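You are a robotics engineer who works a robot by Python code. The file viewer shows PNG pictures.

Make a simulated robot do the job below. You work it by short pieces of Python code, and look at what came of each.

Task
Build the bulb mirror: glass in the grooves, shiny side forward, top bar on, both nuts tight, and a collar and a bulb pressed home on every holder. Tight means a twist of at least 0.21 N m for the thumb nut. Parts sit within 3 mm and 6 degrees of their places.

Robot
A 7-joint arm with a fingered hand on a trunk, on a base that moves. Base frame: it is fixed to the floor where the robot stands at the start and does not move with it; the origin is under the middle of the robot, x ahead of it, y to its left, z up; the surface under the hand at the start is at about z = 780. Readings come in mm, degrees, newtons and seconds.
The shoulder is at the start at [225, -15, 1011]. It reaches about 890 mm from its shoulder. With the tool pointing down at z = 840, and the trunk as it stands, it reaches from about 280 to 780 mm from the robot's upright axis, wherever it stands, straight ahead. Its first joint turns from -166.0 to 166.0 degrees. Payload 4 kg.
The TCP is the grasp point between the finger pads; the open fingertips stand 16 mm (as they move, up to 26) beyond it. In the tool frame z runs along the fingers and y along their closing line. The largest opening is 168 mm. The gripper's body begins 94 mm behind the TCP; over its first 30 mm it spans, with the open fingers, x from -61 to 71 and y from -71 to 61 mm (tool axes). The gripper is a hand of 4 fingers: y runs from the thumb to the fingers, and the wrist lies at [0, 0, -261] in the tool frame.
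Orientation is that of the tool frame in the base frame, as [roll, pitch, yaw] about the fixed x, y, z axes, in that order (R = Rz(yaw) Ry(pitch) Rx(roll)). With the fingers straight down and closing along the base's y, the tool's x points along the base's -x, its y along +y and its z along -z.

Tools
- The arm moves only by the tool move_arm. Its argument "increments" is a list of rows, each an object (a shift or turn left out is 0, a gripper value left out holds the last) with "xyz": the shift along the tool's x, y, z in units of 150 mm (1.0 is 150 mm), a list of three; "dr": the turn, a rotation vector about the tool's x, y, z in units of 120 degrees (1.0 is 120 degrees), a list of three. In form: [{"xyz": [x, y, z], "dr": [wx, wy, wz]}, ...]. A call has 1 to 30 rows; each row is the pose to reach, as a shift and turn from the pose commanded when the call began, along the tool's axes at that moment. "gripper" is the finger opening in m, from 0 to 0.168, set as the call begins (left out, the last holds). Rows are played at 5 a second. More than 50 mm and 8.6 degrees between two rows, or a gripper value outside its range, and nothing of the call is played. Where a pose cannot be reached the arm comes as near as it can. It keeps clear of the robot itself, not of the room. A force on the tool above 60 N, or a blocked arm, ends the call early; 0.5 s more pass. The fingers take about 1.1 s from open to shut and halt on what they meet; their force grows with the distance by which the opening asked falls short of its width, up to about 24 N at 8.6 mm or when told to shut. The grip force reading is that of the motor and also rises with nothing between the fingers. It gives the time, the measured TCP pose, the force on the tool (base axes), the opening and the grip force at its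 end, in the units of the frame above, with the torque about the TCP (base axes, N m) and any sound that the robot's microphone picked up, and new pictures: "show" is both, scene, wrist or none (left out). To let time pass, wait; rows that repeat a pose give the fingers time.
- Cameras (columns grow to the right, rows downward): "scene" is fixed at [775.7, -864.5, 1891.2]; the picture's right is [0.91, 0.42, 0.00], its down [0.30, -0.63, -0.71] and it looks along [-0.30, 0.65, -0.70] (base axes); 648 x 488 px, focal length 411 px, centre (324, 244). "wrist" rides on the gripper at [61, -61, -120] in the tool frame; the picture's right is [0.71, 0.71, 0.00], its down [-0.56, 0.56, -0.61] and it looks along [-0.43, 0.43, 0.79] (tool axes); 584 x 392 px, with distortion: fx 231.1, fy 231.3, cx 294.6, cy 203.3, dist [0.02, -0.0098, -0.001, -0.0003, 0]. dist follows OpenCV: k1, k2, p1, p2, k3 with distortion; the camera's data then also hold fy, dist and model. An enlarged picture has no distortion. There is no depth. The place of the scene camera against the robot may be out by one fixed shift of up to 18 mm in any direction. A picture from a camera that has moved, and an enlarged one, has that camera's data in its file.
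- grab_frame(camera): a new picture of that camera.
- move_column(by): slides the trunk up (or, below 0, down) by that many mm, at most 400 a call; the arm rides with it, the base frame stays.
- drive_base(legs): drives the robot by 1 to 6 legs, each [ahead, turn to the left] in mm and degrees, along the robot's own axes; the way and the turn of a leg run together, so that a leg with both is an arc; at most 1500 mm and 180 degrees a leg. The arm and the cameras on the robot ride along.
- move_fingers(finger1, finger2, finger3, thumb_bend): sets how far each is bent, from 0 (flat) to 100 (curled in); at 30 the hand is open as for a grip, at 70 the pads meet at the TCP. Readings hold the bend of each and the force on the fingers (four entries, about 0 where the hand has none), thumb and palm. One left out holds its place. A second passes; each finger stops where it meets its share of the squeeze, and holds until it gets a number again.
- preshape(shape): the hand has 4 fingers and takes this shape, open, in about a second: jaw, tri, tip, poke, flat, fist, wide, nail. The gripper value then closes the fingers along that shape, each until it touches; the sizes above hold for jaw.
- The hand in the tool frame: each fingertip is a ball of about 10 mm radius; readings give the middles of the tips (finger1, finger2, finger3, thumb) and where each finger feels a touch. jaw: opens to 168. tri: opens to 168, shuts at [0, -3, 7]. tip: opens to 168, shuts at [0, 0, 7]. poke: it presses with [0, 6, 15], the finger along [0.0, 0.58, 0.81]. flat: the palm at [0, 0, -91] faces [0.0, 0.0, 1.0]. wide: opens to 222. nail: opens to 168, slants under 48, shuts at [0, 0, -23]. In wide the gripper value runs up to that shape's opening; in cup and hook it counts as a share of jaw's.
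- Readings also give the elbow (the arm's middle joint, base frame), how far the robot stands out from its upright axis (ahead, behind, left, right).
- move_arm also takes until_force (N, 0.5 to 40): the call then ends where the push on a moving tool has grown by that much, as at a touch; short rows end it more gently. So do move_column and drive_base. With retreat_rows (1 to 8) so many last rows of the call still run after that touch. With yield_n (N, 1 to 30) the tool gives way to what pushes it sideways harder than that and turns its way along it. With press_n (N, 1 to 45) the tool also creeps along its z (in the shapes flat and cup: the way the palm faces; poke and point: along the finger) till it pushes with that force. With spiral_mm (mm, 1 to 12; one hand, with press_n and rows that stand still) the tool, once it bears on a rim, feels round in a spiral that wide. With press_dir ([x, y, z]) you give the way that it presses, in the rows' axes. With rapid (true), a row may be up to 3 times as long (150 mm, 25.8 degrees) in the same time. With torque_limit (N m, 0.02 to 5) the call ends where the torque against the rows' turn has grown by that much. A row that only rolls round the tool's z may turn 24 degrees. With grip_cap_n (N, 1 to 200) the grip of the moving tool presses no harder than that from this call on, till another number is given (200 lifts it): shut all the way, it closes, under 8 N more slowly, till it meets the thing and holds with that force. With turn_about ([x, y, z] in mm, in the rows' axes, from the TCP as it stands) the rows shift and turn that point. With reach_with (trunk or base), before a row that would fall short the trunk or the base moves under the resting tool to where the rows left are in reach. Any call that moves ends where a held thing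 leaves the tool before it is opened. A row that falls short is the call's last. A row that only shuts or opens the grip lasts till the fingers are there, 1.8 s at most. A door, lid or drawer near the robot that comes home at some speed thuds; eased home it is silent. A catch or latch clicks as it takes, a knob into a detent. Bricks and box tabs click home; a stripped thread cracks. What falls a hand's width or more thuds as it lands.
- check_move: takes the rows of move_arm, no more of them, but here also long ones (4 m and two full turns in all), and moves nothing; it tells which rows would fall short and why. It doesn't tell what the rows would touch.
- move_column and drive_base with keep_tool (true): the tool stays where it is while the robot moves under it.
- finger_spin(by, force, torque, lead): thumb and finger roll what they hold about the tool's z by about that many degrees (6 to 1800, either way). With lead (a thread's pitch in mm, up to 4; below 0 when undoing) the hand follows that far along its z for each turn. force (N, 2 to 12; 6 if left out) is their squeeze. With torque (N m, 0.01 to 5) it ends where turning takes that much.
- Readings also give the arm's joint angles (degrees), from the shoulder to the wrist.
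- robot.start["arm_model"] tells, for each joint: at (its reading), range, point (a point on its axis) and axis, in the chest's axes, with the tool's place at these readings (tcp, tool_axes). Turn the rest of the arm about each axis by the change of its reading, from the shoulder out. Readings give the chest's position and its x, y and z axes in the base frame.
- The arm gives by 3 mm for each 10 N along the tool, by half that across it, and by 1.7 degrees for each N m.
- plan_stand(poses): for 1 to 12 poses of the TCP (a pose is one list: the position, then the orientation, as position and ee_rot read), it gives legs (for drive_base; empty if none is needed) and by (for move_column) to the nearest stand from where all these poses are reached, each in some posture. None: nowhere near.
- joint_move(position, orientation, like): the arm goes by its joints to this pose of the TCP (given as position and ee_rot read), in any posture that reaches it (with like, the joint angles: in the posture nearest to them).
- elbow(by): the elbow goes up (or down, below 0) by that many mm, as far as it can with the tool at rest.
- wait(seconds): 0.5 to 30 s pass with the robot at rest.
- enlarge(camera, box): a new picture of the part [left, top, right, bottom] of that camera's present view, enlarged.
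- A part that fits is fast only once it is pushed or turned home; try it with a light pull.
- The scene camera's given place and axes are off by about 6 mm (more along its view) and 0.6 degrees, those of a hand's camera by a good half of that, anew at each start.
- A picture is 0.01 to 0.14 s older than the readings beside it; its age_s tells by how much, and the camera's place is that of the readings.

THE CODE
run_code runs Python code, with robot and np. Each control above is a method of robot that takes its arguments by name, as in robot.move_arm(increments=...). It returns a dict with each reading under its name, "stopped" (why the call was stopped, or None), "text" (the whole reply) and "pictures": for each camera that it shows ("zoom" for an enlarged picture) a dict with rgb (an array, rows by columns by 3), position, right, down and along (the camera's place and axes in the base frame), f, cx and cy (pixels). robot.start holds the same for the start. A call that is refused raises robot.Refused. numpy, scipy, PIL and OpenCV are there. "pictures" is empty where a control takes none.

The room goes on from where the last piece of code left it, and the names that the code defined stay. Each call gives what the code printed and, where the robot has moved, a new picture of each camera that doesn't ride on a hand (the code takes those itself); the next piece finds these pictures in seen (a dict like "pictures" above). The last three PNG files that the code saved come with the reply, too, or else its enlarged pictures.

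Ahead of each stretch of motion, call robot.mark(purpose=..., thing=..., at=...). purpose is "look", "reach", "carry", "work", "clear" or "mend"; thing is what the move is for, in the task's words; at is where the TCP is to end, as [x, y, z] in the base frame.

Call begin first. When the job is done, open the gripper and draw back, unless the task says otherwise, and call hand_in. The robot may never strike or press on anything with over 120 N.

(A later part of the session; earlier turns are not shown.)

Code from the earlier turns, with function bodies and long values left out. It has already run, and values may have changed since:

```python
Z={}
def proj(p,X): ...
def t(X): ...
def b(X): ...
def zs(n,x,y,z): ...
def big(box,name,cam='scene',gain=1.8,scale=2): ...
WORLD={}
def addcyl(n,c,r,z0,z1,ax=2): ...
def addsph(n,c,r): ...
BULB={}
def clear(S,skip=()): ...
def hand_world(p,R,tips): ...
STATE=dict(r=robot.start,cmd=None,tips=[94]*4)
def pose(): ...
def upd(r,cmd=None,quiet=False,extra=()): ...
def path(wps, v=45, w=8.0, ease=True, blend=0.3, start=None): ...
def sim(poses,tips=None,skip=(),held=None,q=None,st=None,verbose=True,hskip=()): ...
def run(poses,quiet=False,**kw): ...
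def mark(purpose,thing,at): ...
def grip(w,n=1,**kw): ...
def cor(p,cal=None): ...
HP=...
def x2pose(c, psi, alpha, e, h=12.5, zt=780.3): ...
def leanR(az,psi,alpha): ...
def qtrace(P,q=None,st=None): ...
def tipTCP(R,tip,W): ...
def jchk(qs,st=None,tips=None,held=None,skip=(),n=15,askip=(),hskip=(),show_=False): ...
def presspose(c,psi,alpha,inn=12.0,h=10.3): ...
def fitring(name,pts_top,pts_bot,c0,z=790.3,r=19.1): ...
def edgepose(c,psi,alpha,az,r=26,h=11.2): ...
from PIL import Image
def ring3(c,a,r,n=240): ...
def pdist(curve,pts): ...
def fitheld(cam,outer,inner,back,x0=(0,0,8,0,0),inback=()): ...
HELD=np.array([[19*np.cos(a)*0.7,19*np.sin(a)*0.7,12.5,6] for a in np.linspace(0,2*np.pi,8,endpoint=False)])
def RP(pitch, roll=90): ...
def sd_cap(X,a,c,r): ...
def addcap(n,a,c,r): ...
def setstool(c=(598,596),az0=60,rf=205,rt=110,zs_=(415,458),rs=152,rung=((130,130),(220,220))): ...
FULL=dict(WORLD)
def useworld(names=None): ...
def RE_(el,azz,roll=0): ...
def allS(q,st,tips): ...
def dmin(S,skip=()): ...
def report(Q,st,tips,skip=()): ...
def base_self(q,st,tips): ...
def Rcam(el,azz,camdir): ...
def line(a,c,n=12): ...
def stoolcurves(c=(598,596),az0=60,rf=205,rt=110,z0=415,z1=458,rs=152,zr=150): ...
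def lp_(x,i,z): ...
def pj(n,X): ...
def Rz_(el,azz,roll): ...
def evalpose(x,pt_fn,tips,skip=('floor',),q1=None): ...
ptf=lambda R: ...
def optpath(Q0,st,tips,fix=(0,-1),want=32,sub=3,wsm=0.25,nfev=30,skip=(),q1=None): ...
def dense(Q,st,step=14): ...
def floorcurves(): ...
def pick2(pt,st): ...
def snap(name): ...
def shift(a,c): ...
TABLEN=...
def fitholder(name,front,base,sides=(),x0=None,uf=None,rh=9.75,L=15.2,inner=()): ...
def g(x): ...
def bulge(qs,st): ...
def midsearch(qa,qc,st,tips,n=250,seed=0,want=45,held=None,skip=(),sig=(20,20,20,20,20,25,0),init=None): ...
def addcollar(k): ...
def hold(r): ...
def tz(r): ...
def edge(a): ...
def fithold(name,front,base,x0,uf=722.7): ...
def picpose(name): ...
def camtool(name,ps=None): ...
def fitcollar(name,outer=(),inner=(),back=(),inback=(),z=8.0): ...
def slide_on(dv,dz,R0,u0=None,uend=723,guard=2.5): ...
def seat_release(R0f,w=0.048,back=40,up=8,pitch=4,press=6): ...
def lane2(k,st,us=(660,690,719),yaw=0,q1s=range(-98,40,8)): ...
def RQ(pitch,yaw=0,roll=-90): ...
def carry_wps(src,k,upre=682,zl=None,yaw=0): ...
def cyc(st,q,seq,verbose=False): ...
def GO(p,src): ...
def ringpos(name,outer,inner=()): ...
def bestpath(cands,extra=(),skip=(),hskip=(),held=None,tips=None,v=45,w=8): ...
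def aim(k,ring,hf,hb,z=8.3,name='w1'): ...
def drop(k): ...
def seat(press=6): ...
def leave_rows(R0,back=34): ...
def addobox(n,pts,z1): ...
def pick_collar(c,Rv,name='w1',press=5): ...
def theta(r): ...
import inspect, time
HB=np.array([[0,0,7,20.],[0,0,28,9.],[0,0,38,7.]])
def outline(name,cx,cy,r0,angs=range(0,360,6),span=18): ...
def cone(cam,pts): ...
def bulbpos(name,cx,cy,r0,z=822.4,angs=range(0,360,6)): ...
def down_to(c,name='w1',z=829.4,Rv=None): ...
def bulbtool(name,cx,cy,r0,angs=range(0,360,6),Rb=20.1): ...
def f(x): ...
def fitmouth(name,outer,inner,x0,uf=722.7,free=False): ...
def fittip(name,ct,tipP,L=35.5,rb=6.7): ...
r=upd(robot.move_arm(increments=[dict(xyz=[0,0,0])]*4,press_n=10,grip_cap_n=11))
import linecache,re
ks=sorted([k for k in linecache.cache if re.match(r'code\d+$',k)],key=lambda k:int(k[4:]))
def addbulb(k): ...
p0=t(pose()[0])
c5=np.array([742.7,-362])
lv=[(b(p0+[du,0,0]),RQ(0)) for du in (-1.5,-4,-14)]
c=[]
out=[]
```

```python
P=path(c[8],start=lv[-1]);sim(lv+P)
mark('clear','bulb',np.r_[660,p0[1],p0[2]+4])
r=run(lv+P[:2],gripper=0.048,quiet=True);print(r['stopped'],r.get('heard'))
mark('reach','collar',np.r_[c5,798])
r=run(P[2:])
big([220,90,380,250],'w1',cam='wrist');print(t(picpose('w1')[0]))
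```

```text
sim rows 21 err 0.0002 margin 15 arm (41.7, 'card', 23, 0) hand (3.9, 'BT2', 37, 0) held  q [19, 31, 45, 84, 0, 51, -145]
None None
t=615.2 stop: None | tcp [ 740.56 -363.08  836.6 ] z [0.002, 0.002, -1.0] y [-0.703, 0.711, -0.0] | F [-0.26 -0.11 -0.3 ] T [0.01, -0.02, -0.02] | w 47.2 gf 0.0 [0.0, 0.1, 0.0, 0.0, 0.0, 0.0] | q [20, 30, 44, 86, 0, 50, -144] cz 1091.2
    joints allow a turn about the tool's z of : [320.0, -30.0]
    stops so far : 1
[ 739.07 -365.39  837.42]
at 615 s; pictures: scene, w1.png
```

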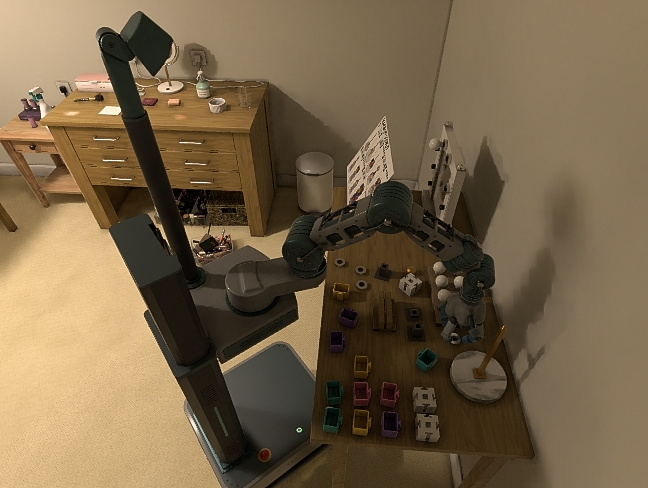

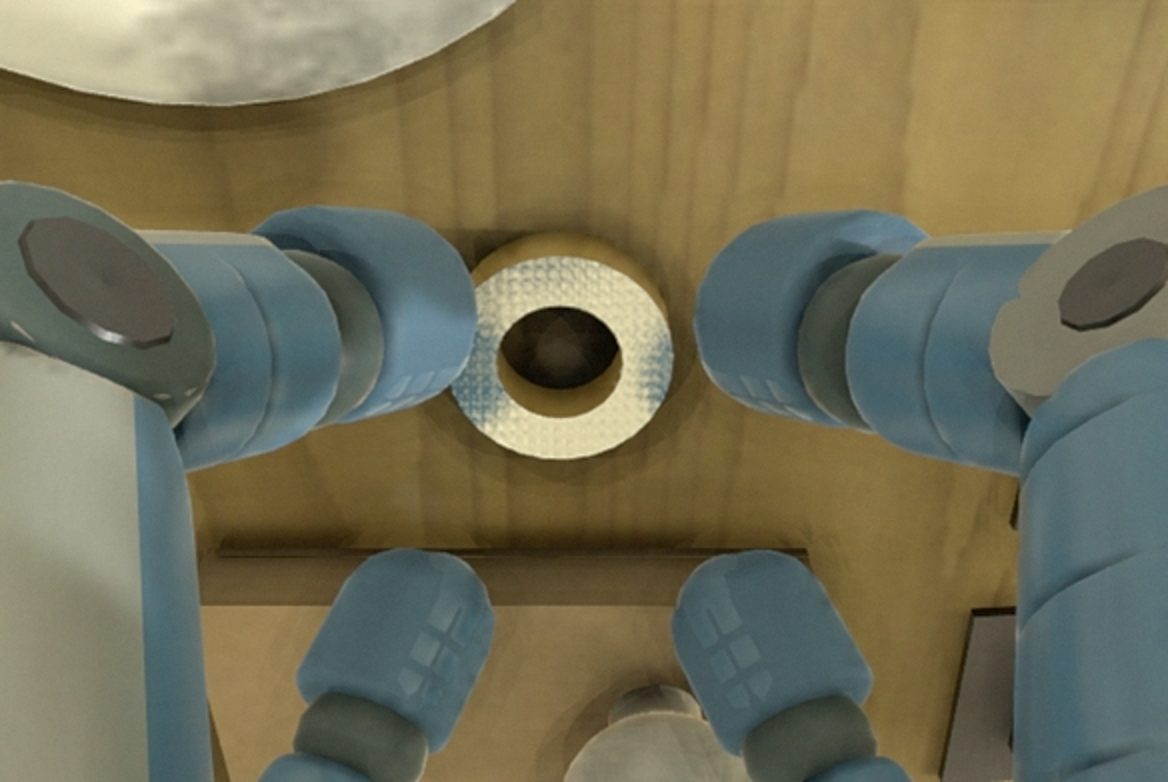

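```python
c,res=ringpos('w1',[(560,256),(560,459),(673,355),(480,427),(640,427),(480,286),(640,284)],[(498,362),(622,362),(560,307),(560,417)]);print(c,res)
for p in [(0,68),(100,97),(220,105),(350,87),(450,45),(515,0)]: 
    x=zs('w1',*p,795);print(x,WORLD['marble'](np.array([x-[0,0,3]])))
print(zs('w1',400,605,797),zs('w1',800,605,797))
print(clear(hand_world(b(np.r_[c,798]),RQ(90),[33]*4),('c5','table'))[:3])
```

```text
[ 742.13 -363.2 ] [-0.1  0.1 -0.1 -0.3 -0.3 -0.1  0.1 -0.3 -0.4 -0.5 -0.3]
[ 819.33 -412.17  795.  ] [-0.23]
[ 806.44 -408.18  795.  ] [-0.73]
[ 789.74 -406.96  795.  ] [-1.91]
[ 771.08 -409.25  795.  ] [-2.58]
[ 756.72 -414.65  795.  ] [-3.33]
[ 747.65 -420.23  795.  ] [-4.07]
[ 772.75 -315.79  797.  ] [ 697.27 -315.43  797.  ]
[(4.3, 'marble', 35), (11.3, 'tray', 15), (14.2, 'b03', 13)]
at 615 s; pictures: none, as the robot has not moved
```

```python
r,ok=pick_collar(c,RQ(90));print(ok)
if ok:
    print(theta(r),tz(r));mark('carry','collar',np.r_[722,HP['R2']])
    p0=t(pose()[0]);r=run([(b(p0+[0,0,dz]),RQ(90)) for dz in (3,9,16)]);print(theta(r),tz(r))
    big([255,115,335,235],'w1',cam='wrist')
```

```text
t=616.8 stop: None | tcp [ 742.91 -361.21  801.8 ] z [-0.0, -0.002, -1.0] y [-0.705, 0.71, -0.002] | F [-0.42 -0.8   0.  ] T [0.04, 0.0, 0.03] | w 47.2 gf 0.1 [0.0, 0.1, 0.0, 0.1, 0.0, 0.0] | q [18, 32, 50, 84, 0, 46, -145] cz 1092.2
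    joints allow a turn about the tool's z of : [320.0, -30.0]
    stops so far : 1
t=618.2 stop: None | tcp [ 743.35 -361.17  797.3 ] z [0.004, -0.004, -1.0] y [-0.705, 0.71, -0.005] | F [-1.13  0.12  4.8 ] T [-0.01, 0.02, -0.02] | w 48.0 gf 0.1 [0.1, 1.7, 0.4, 0.0, 2.8, 0.0] | q [18, 32, 50, 84, 0, 45, -145] cz 1090.9
    mean force : [-0.36, -0.4, 2.79]
    touch : [None, [-0.1, 34.9, 16.4], [-34.8, 4.4, 18.1], [0.1, -34.9, 17.7]]
    joints allow a turn about the tool's z of : [320.0, -30.0]
    stops so far : 1
t=619.6 stop: None | tcp [ 743.17 -362.18  796.8 ] z [0.006, -0.006, -1.0] y [-0.705, 0.71, -0.009] | F [ 0.21 -1.37  4.  ] T [0.02, -0.01, -0.01] | w 33.4 gf 3.0 [2.4, 4.4, 3.4, 0.0, 4.4, 0.0] | q [18, 32, 50, 84, 0, 45, -145] cz 1090.8
    mean force : [1.0, -0.37, 4.9]
    touch : [[18.0, 0.0, 6.5], [0.1, 23.5, 11.9], [-20.9, 0.4, 10.2], [0.0, -20.3, 10.8]]
    joints allow a turn about the tool's z of : [320.0, -30.0]
    stops so far : 1
    fingertips [[25.6, -0.3, 5.7], [-0.1, 26.5, 5.7], [-26.2, 0.4, 5.8], [0.2, -25.1, 6.5]]
True
37.2 9.85
t=620.6 stop: None | tcp [ 741.02 -361.65  809.5 ] z [-0.004, 0.004, -1.0] y [-0.711, 0.703, 0.005] | F [ 0.91  0.39 -0.2 ] T [0.02, -0.04, 0.03] | w 33.4 gf 3.0 [2.2, 2.3, 2.3, 0.0, 2.6, 0.1] | q [19, 32, 48, 84, 0, 48, -146] cz 1090.8
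    touch : [[18.1, 0.3, 7.4], [0.1, 20.1, 7.7], [-18.3, -0.8, 7.6], [0.6, -17.9, 6.5]]
    joints allow a turn about the tool's z of : [320.0, -30.0]
    stops so far : 1
7.5 7.3
at 621 s; pictures: scene, w1.png
```

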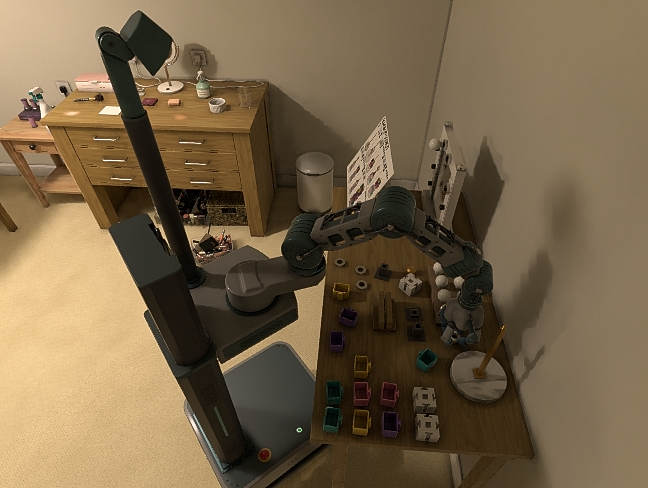

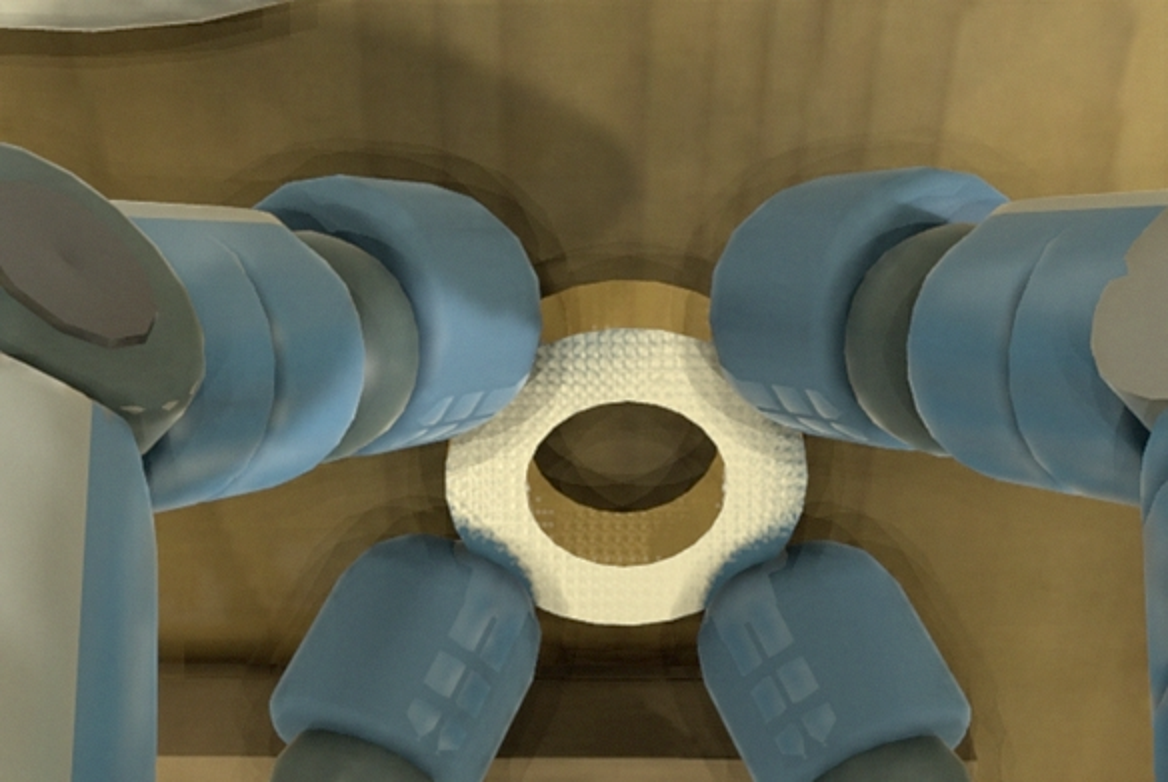

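```python
drop('c5');hv,hz=HP['R2'];c=[]
for w1 in [((738,-358,868),RQ(90))]:
  for w2 in [((680,-250,900),RQ(80)),((670,-230,905),RQ(76)),((690,-220,910),RQ(76))]:
    for w3 in [((650,-70,915),RQ(50)),((665,-70,925),RQ(50)),((660,-50,915),RQ(42)),((650,-90,935),RQ(50))]:
      for w4 in [((668,hv-20,hz),RQ(10)),((672,hv-14,hz+6),RQ(8)),((670,hv-30,hz-6),RQ(12))]:
        c.append([w1,w2,w3,w4,((682,hv,hz),RQ(0))])
P,sc=bestpath(c,extra=[((700,hv,hz),RQ(0)),((719,hv,hz),RQ(0))],held=HELD,hskip=('table','marble','tray'),v=38,w=5.6)
s=sim(P,held=HELD,hskip=('table',));s=sim(P+[(b(np.array([719,hv,hz])),RQ(0))],held=HELD,hskip=('table','hR2','postR','marble','tray'))
```

```text
6.1 21 (9, 9, (22.7, 'b03', 15, 0), (29.3, 'card', 23, 20), [-47, 40, 66, 91, 70, -39, -75])
6.1 21 (9, 9, (22.7, 'b03', 15, 0), (29.3, 'card', 23, 20), [-47, 40, 66, 91, 70, -39, -75])
6.0 21 (9, 9, (22.7, 'b03', 15, 0), (29.3, 'card', 23, 20), [-47, 40, 66, 91, 71, -39, -74])
sim rows 21 err 0.0001 margin 9 arm (29.3, 'card', 23, 20) hand (22.7, 'b03', 15, 0) held (22.0, 'hR2', 5, 20) q [-53, 43, 66, 95, 75, -38, -69]
sim rows 22 err 0.0001 margin 9 arm (20.7, 'card', 20, 21) hand (15.0, 'glass', 17, 21) held (13.3, 'glass', 3, 21) q [-47, 40, 66, 91, 70, -39, -75]
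at 621 s; pictures: none, as the robot has not moved
```

```python
r=run(P);print(theta(r),tz(r))
big([255,115,335,235],'w1',cam='wrist');print(t(picpose('w1')[0]))
```

```text
t=625.1 stop: None | tcp [684.22  53.77 960.5 ] z [1.0, -0.006, -0.005] y [0.0, 0.71, -0.705] | F [0.5  0.45 0.2 ] T [0.04, -0.01, 0.01] | w 34.5 gf 3.4 [1.9, 2.2, 2.2, 0.0, 2.4, 0.0] | q [-52, 42, 65, 96, 75, -37, -69] cz 1090.4
    touch : [[18.9, 0.0, 8.6], [0.2, 18.5, 7.6], [-17.7, 0.5, 8.7], [0.2, -17.5, 8.4]]
    joints allow a turn about the tool's z of : [290.0, -110.0]
    stops so far : 1
16.7 8.32
[684.71  52.78 960.5 ]
at 625 s; pictures: scene, w1.png
```

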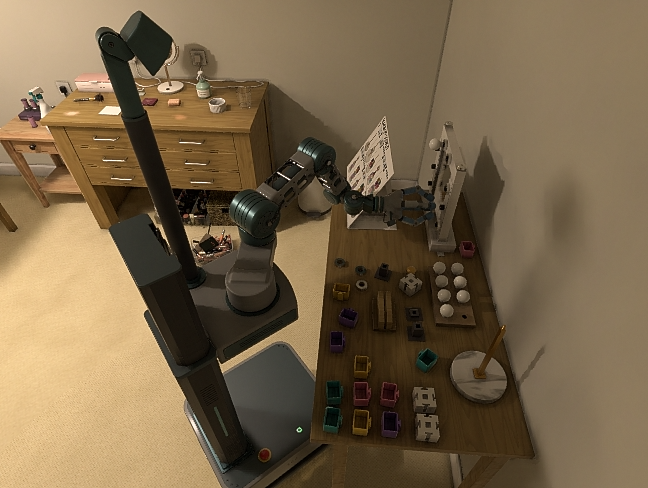

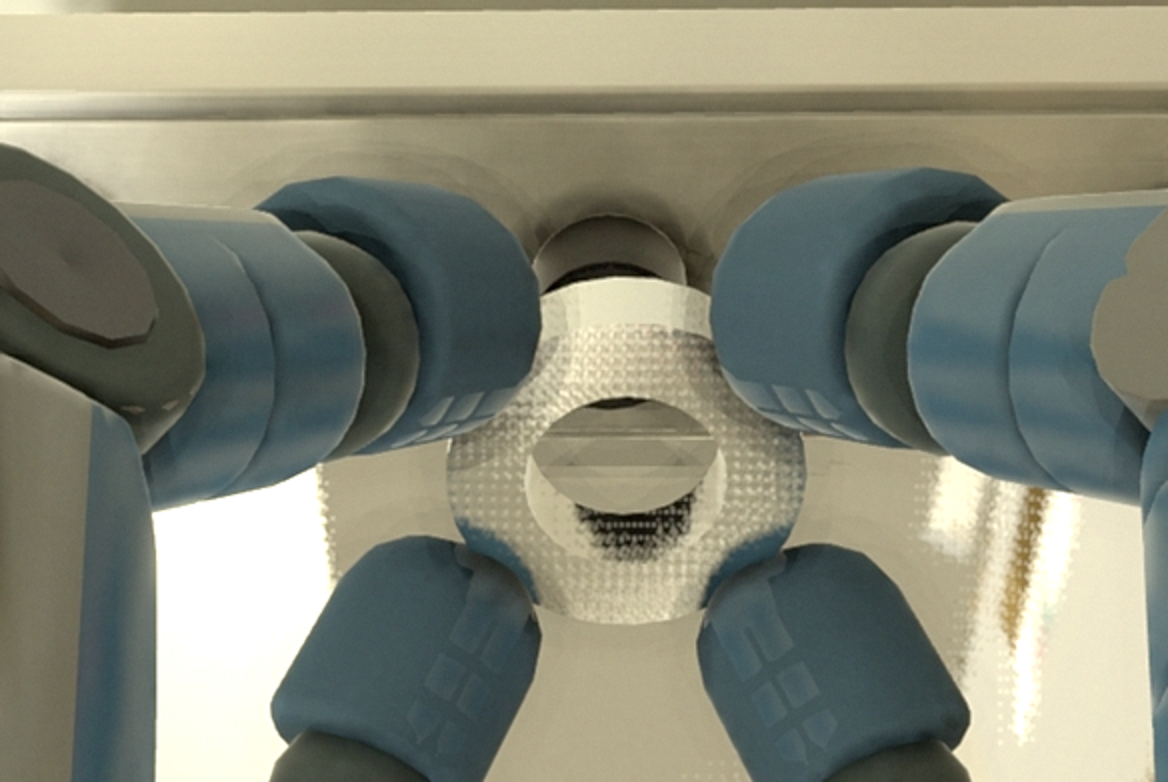

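```python
ring=([(447,480),(806,478),(626,625),(628,324)],[(526,484),(725,482),(627,397),(626,562)],[(627,276)],[(625,513)])
hb=[(611,214),(553,238),(668,238)];hf=[(612,262),(612,408)]
need,u0,h=aim('R2',ring,hf,hb,z=8.0)
p0=t(pose()[0]);tg=p0+[0,need[0],need[1]];D=701.5-u0
r=run([(b(tg+[du,0,0]),RQ(0)) for du in (D*0.35,D*0.7,D*0.9,D)],until_force=2.5)
big([255,115,335,235],'w1',cam='wrist');print(t(picpose('w1')[0]))
```

```text
collar [1.05 1.04 8.  ] 0.981 2.9 holder [ 52.1  959.88] 2.7 tcp [684.71  52.78 960.5 ] need [-0.65  0.98]
t=626.3 stop: None | tcp [702.88  53.95 960.7 ] z [1.0, 0.004, 0.005] y [0.001, 0.703, -0.711] | F [-0.96 -0.27 -0.1 ] T [0.01, -0.01, -0.02] | w 34.5 gf 3.1 [2.1, 2.2, 2.2, 0.0, 2.5, 0.1] | q [-49, 40, 66, 94, 73, -39, -71] cz 1090.4
    touch : [[18.7, 0.1, 8.4], [-0.3, 19.0, 8.1], [-17.7, 0.5, 7.9], [0.7, -16.9, 7.9]]
    joints allow a turn about the tool's z of : [290.0, -110.0]
    stops so far : 1
[702.61  53.53 961.21]
at 626 s; pictures: scene, w1.png
```

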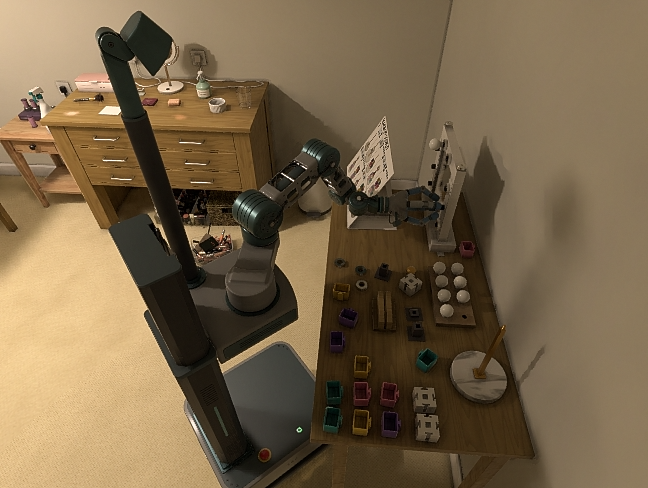

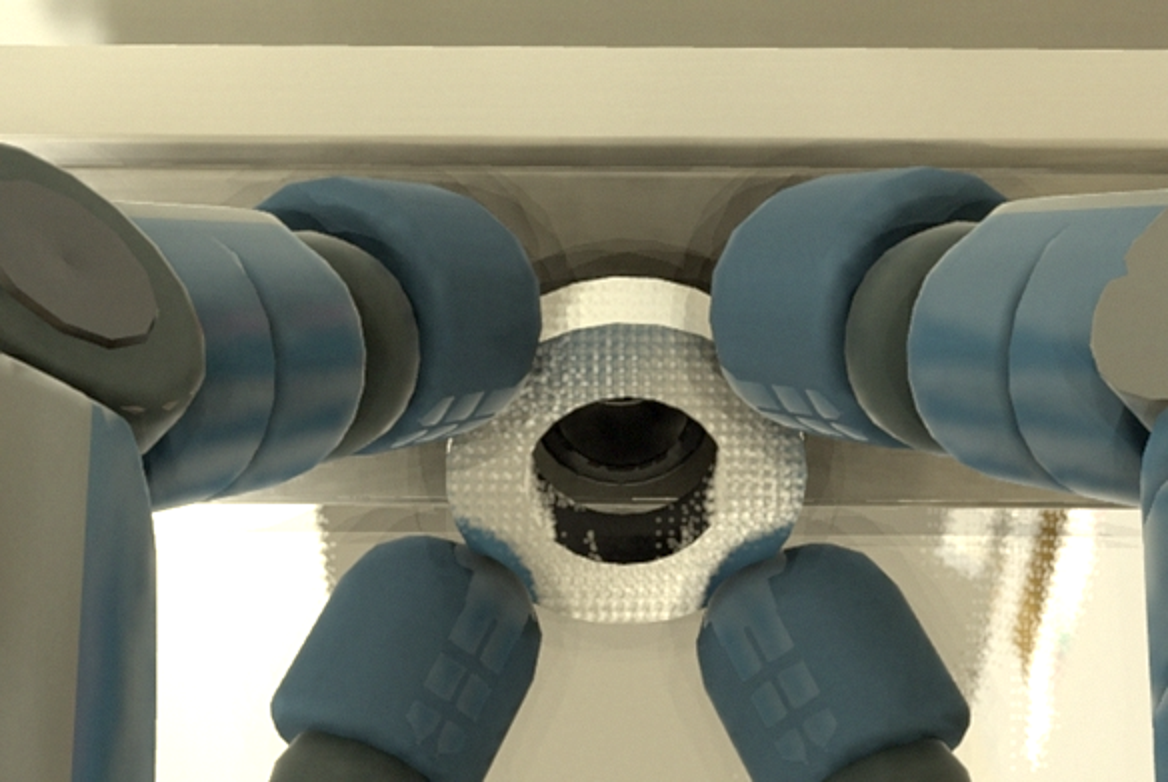

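```python
a=Z['w1']['rgb'].astype(float)
im=Image.fromarray((255*np.clip(a/255*2.5,0,1)**0.7).astype(np.uint8)).crop((500,370,760,580)).resize((1040,840),Image.BICUBIC);im.save('c.png')
xy=proj(cor(seen['scene']),pose()[0]+pose()[1]@[0,0,18]);big([int(xy[0])-20,int(xy[1])-15,int(xy[0])+20,int(xy[1])+15],'s1',gain=2.0)
```

```text
at 626 s; pictures: c.png, s1.png
```

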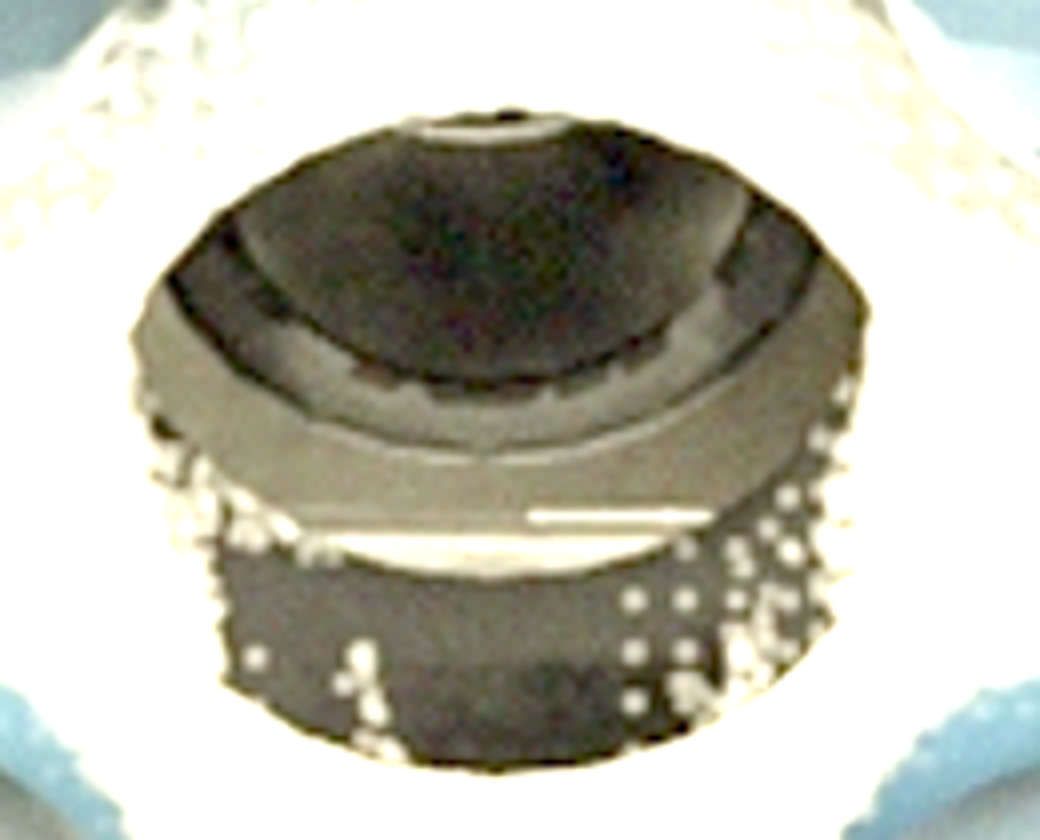

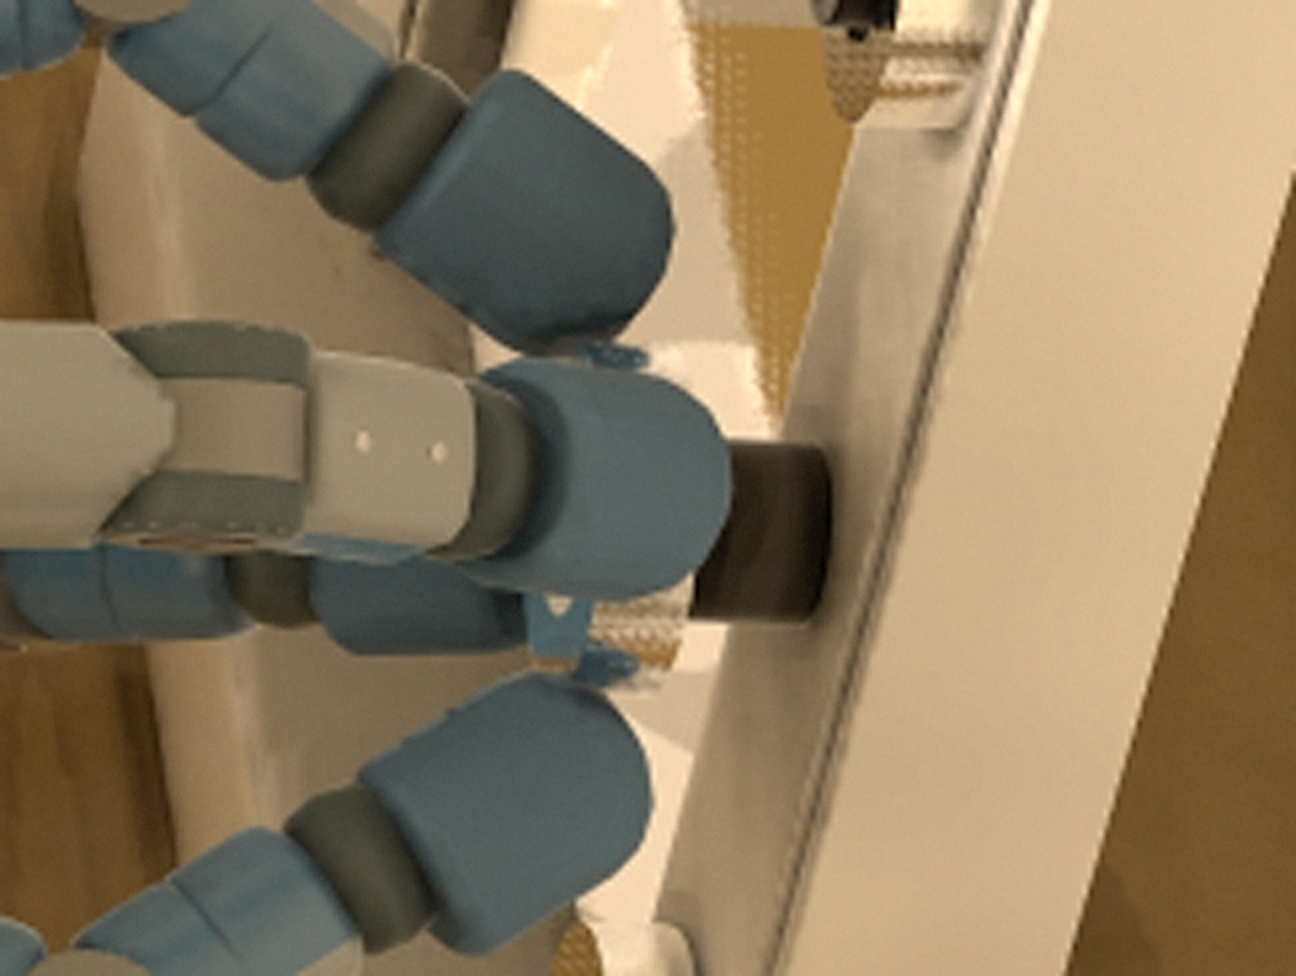

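```python
p0=t(pose()[0]);tg=p0+[0,-1.8,0.2]
r=run([(b(tg+[du,0,0]),RQ(0)) for du in (0,1.5,4,7,10,13,16,18.5,20.5)],until_force=2.5)
```

```text
t=628.6 stop: stopped in row 9: the force on the tool changed by as much as was asked; the commanded pose now lies on the row's line, as far along as the tool got | tcp [718.9   52.04 960.3 ] z [1.0, -0.001, -0.002] y [-0.001, 0.71, -0.705] | F [-0.93 -0.17 -0.7 ] T [-0.04, 0.01, -0.01] | w 34.0 gf 2.6 [2.4, 2.3, 2.2, 0.0, 2.8, 0.1] | q [-46, 39, 66, 93, 71, -39, -73] cz 1090.4
    touch : [[17.9, -1.2, 7.7], [-0.1, 20.4, 8.3], [-17.9, -0.2, 7.2], [-0.5, -17.2, 8.6]]
    joints allow a turn about the tool's z of : [290.0, -110.0]
    stops so far : 1
    stopped in row 9 : the force on the tool changed by as much as was asked; the commanded pose now lies on the row's line, as far along as the tool got
at 629 s; pictures: scene
```

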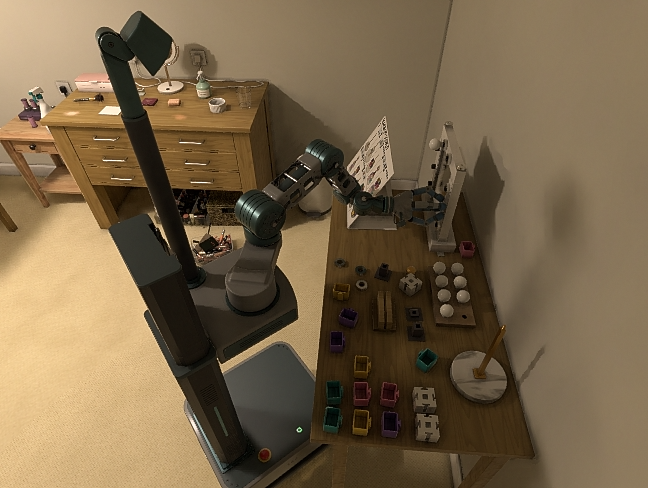

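```python
mark('work','collar',t(pose()[0]))
r=upd(robot.move_arm(increments=[dict(xyz=[0,0,0])]*5,press_n=15,grip_cap_n=12),extra=('fingertips',));print(r.get('heard'))
big([255,115,335,235],'w1',cam='wrist')
```

```text
t=629.8 stop: None | tcp [720.49  52.28 960.6 ] z [1.0, -0.001, -0.001] y [-0.001, 0.706, -0.708] | F [-15.92  -2.76   0.1 ] T [0.02, -0.06, -0.17] | w 35.2 gf 12.4 [13.4, 11.3, 11.1, 0.0, 16.7, 0.0] | q [-46, 38, 66, 92, 71, -39, -74] cz 1091.5
    mean force : [-9.19, -5.42, -0.17]
    touch : [[19.2, -0.3, 7.4], [-0.2, 19.0, 6.1], [-17.7, 0.1, 7.1], [0.1, -19.2, 8.8]]
    joints allow a turn about the tool's z of : [290.0, -110.0]
    stops so far : 1
    fingertips [[25.4, 0.1, 5.9], [-0.1, 26.0, 5.2], [-25.2, -0.6, 4.8], [0.1, -23.2, 6.5]]
None
at 630 s; pictures: scene, w1.png
```

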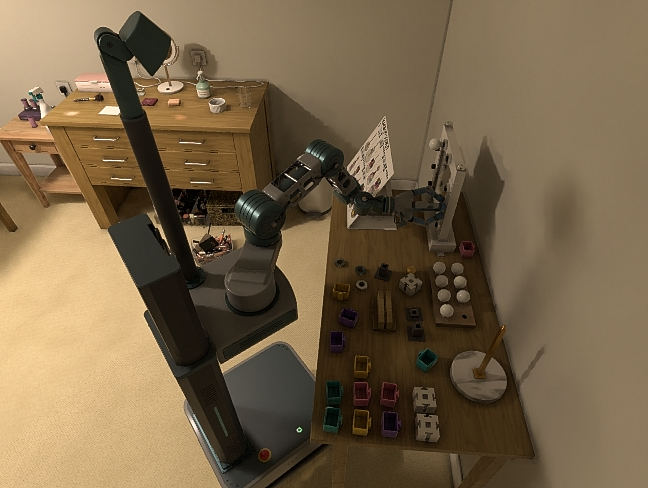

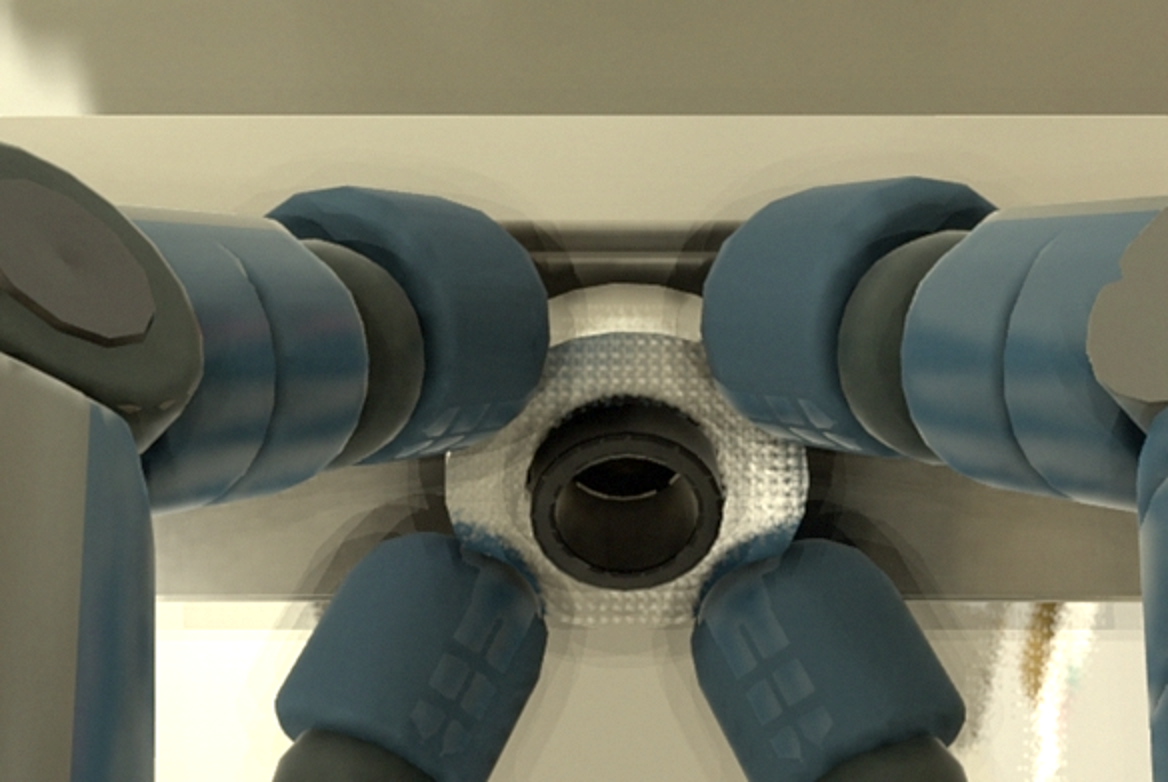

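```python
addcollar('R2');STATE['tips']=[35]*4
p0=t(pose()[0]);bp=BULB['b12']
lv=leave_rows(RQ(0))[:3]
W_=[((688,p0[1],p0[2]),RQ(0)),((690,-30,965),RQ(32)),((750,-160,935),RQ(75)),((bp[0],bp[1],866),RQ(90))]
P=path(W_,start=lv[-1]);s=sim(lv+P,hskip=('kR2','hR2','postR','glass'))
if s['hand'][0]>8 and s['arm'][0]>8 and s['err']<0.002:
    mark('clear','collar',np.r_[688,p0[1],p0[2]])
    r=run(lv+P[:1],gripper=0.052,quiet=True)
    mark('reach','bulb',np.r_[bp[:2],829])
    r=run(P[1:])
    big([220,90,380,250],'w1',cam='wrist');print(t(picpose('w1')[0]))
    xy=proj(cor(Z['w1']),b(bp));print(xy);c=bulbpos('w1',xy[0],xy[1],125)
```

```text
sim rows 17 err 0.0002 margin 10 arm (22.8, 'card', 20, 0) hand (21.2, 'b12', 37, 16) held  q [14, 21, 51, 66, 0, 63, -130]
t=635.5 stop: None | tcp [ 779.94 -224.36  862.1 ] z [0.0, 0.002, -1.0] y [-0.703, 0.711, 0.002] | F [-1.32  0.2  -0.2 ] T [-0.03, 0.01, -0.02] | w 52.8 gf 0.0 [0.0, 0.0, 0.0, 0.1, 0.0, 0.1] | q [14, 21, 50, 69, 0, 61, -129] cz 1091.7
    joints allow a turn about the tool's z of : [300.0, -40.0]
    stops so far : 1
[ 780.41 -223.82  864.28]
[554.44 364.47]
by size [ 784.99 -224.97  823.11] by height [ 785.   -224.59  822.4 ] inliers 51 60 R 20.09
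at 635 s; pictures: scene, w1.png
```

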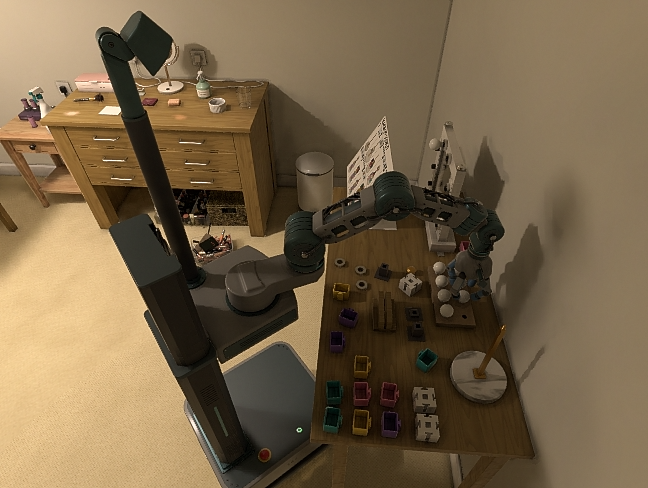

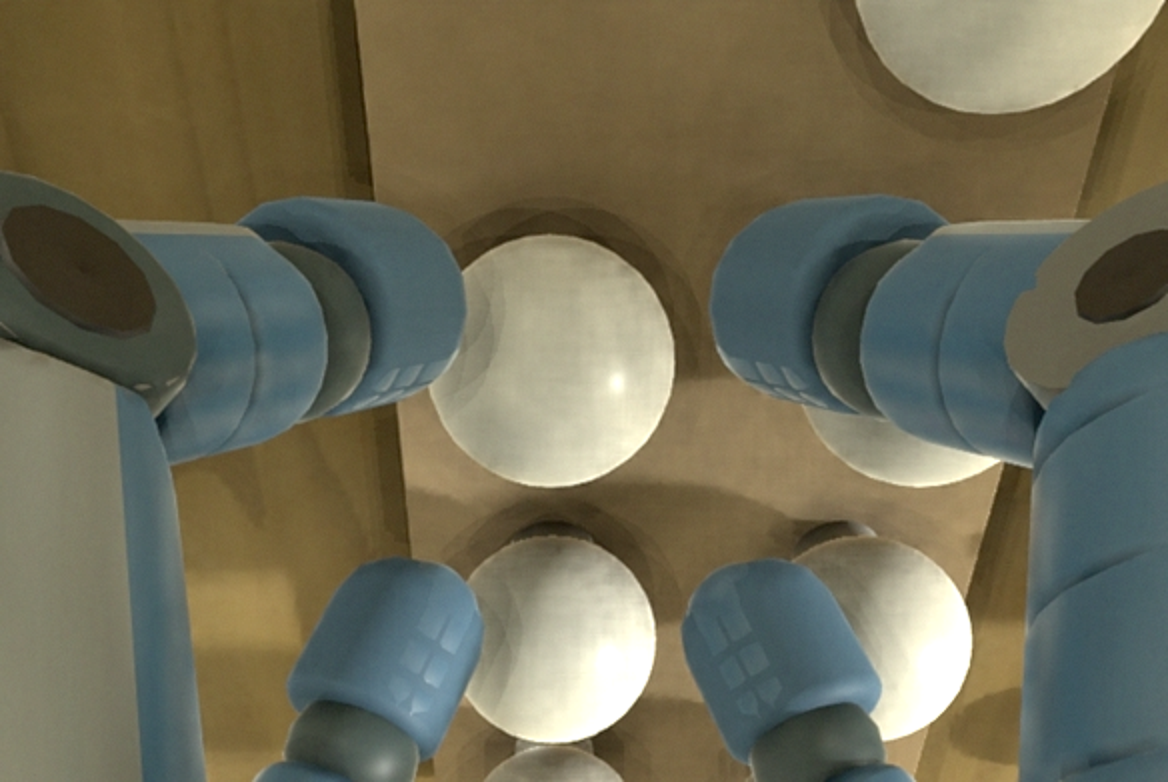

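```python
def pick_bulb(c,name='w1',Rv=None):
    Rv=RQ(90) if Rv is None else Rv
    pp=t(picpose(name)[0]);p0=t(pose()[0]);tx=np.r_[c[:2],829.2]-pp+p0
    mark('reach','bulb',np.r_[c[:2],829.2])
    r=run(path([(tx+[0,0,20],Rv),(tx,Rv)],v=13,w=8.3),quiet=True)
    if r['stopped']: print('stopped',r['stopped']);return r,False,None
    big([220,90,380,250],'w2',cam='wrist');c0=bulbtool('w2',580,484,145)
    if np.linalg.norm(c0[:2])>3 or abs(c0[2]-7)>2.5: print('off');return r,False,c0
    r=grip(0.0,n=1,grip_cap_n=7);STATE['tips']=[28]*4
    ok=r.get('touch') is not None and all(x is not None for x in r['touch']) and r['width']>33
    return r,ok,c0
r,ok,c0=pick_bulb(c);print(ok)
drop('b12');hv,hz=HP['T1'];cs=[]
p0=t(pose()[0]);up=[(b(p0+[0,0,dz]),RQ(90)) for dz in (5,15)]
for w1 in [((775,-215,900),RQ(88)),((778,-222,890),RQ(90))]:
  for w2 in [((680,-90,1020),RQ(55)),((690,-110,1030),RQ(55)),((670,-70,1040),RQ(45))]:
    for w3 in [((650,40,1105),RQ(20)),((650,50,1115),RQ(16)),((655,60,1112),RQ(12))]:
      for w4 in [((655,hv-8,1106),RQ(2))]:
        cs.append([(p0+[0,0,30],RQ(90)),w1,w2,w3,w4,((675,hv,1103.3),RQ(0))])
P,sc=bestpath(cs,extra=[((695,hv,hz),RQ(0))],held=HB,hskip=('tray','hT1','b02','b11'))
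s=sim(P,held=HB,hskip=('tray',))
```

```text
bulb in tool [2.54 1.18 6.38] inliers 49 60
t=638.4 stop: None | tcp [ 787.87 -223.61  829.6 ] z [-0.0, 0.002, -1.0] y [-0.708, 0.706, 0.002] | F [-0.45 -0.04 -0.4 ] T [-0.01, 0.0, -0.02] | w 37.2 gf 5.3 [4.7, 4.4, 4.4, 0.0, 3.6, 0.1] | q [15, 20, 55, 67, 0, 58, -130] cz 1091.7
    mean force : [-0.3, -0.1, 0.25]
    touch : [[20.1, 0.1, 6.1], [0.5, 19.9, 6.0], [-18.9, 0.0, 6.3], [-0.1, -20.6, 6.0]]
    joints allow a turn about the tool's z of : [300.0, -40.0]
    stops so far : 1
    fingertips [[28.4, 0.2, 7.2], [0.3, 26.8, 6.0], [-26.7, 0.2, 7.7], [0.1, -28.1, 5.9]]
True
4.8 15 (14, 14, (11.2, 'card', 18, 14), (56.2, 'card', 23, 14), [-39, 20, 45, 91, 68, -21, -93])
4.8 15 (14, 14, (11.2, 'card', 18, 14), (56.2, 'card', 23, 14), [-39, 20, 45, 91, 68, -21, -93])
4.8 15 (14, 14, (11.2, 'card', 18, 14), (56.2, 'card', 23, 14), [-39, 20, 45, 91, 68, -21, -93])
sim rows 15 err 0.0002 margin 14 arm (56.2, 'card', 23, 14) hand (11.2, 'card', 18, 14) held (2.3, 'hT1', 2, 14) q [-42, 20, 44, 94, 70, -21, -91]
at 638 s; pictures: scene, w2.png
```

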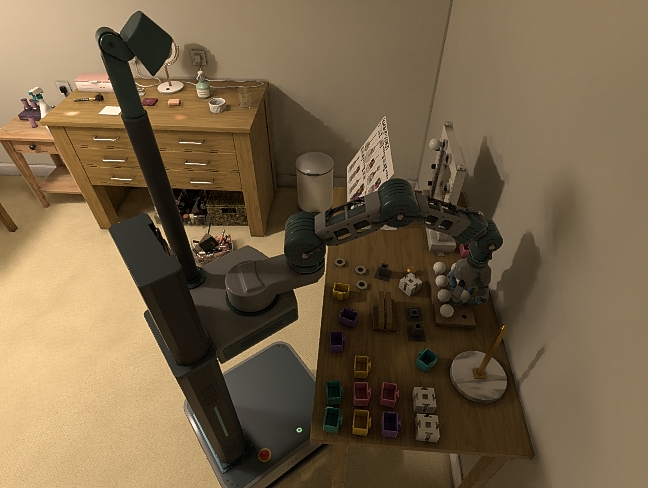

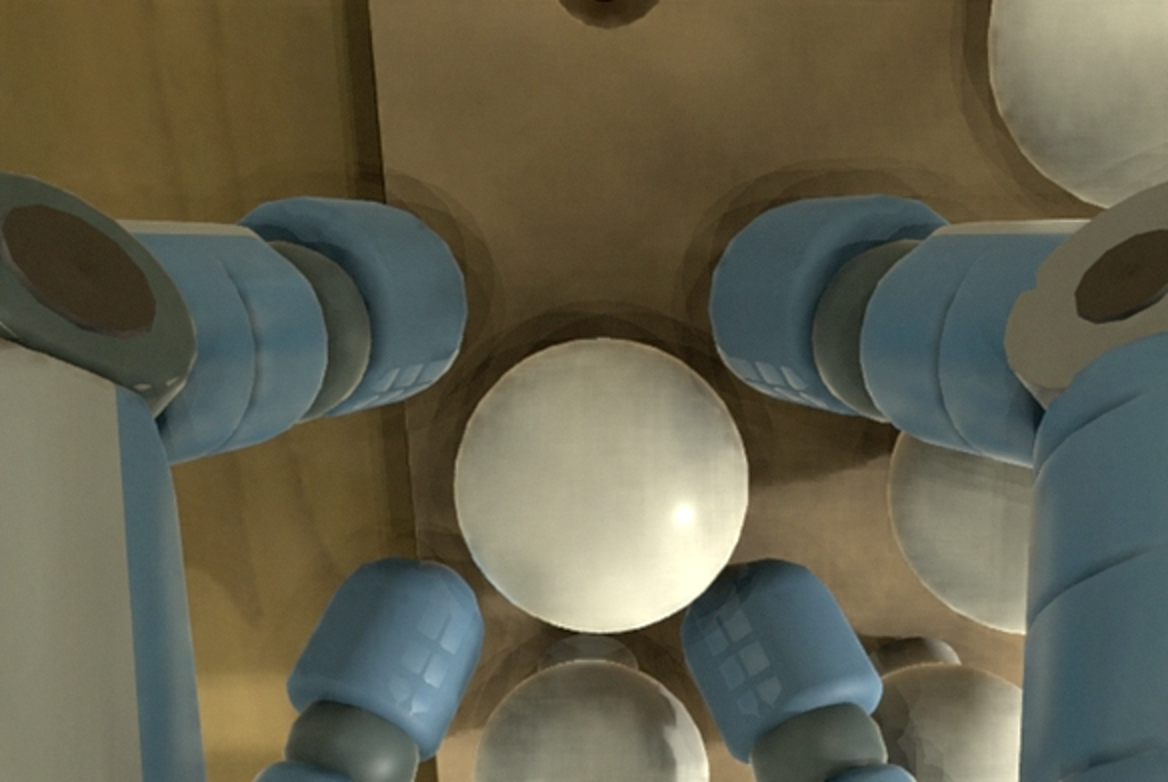

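```python
mark('carry','bulb',np.r_[695,HP['T1']])
r=run([(b(p0+[0,0,dz]),RQ(90)) for dz in (4,12,24,38)])
big([255,115,335,235],'w2',cam='wrist');ct=bulbtool('w2',616,494,193)
big([275,135,315,175],'w3',cam='wrist',gain=1.8)
```

```text
t=639.8 stop: None | tcp [ 787.81 -222.95  866.2 ] z [0.001, -0.006, -1.0] y [-0.71, 0.705, -0.005] | F [ 0.48 -0.41 -0.1 ] T [0.02, 0.01, 0.0] | w 37.3 gf 5.1 [4.8, 4.3, 4.7, 0.0, 3.6, 0.0] | q [15, 19, 51, 66, 1, 62, -130] cz 1091.7
    touch : [[20.0, 0.4, 6.2], [-0.4, 20.4, 6.0], [-19.2, 0.1, 6.8], [0.0, -19.7, 5.9]]
    joints allow a turn about the tool's z of : [360.0, -40.0]
    stops so far : 1
bulb in tool [0.55 0.67 5.85] inliers 38 60
at 640 s; pictures: scene, w2.png, w3.png
```

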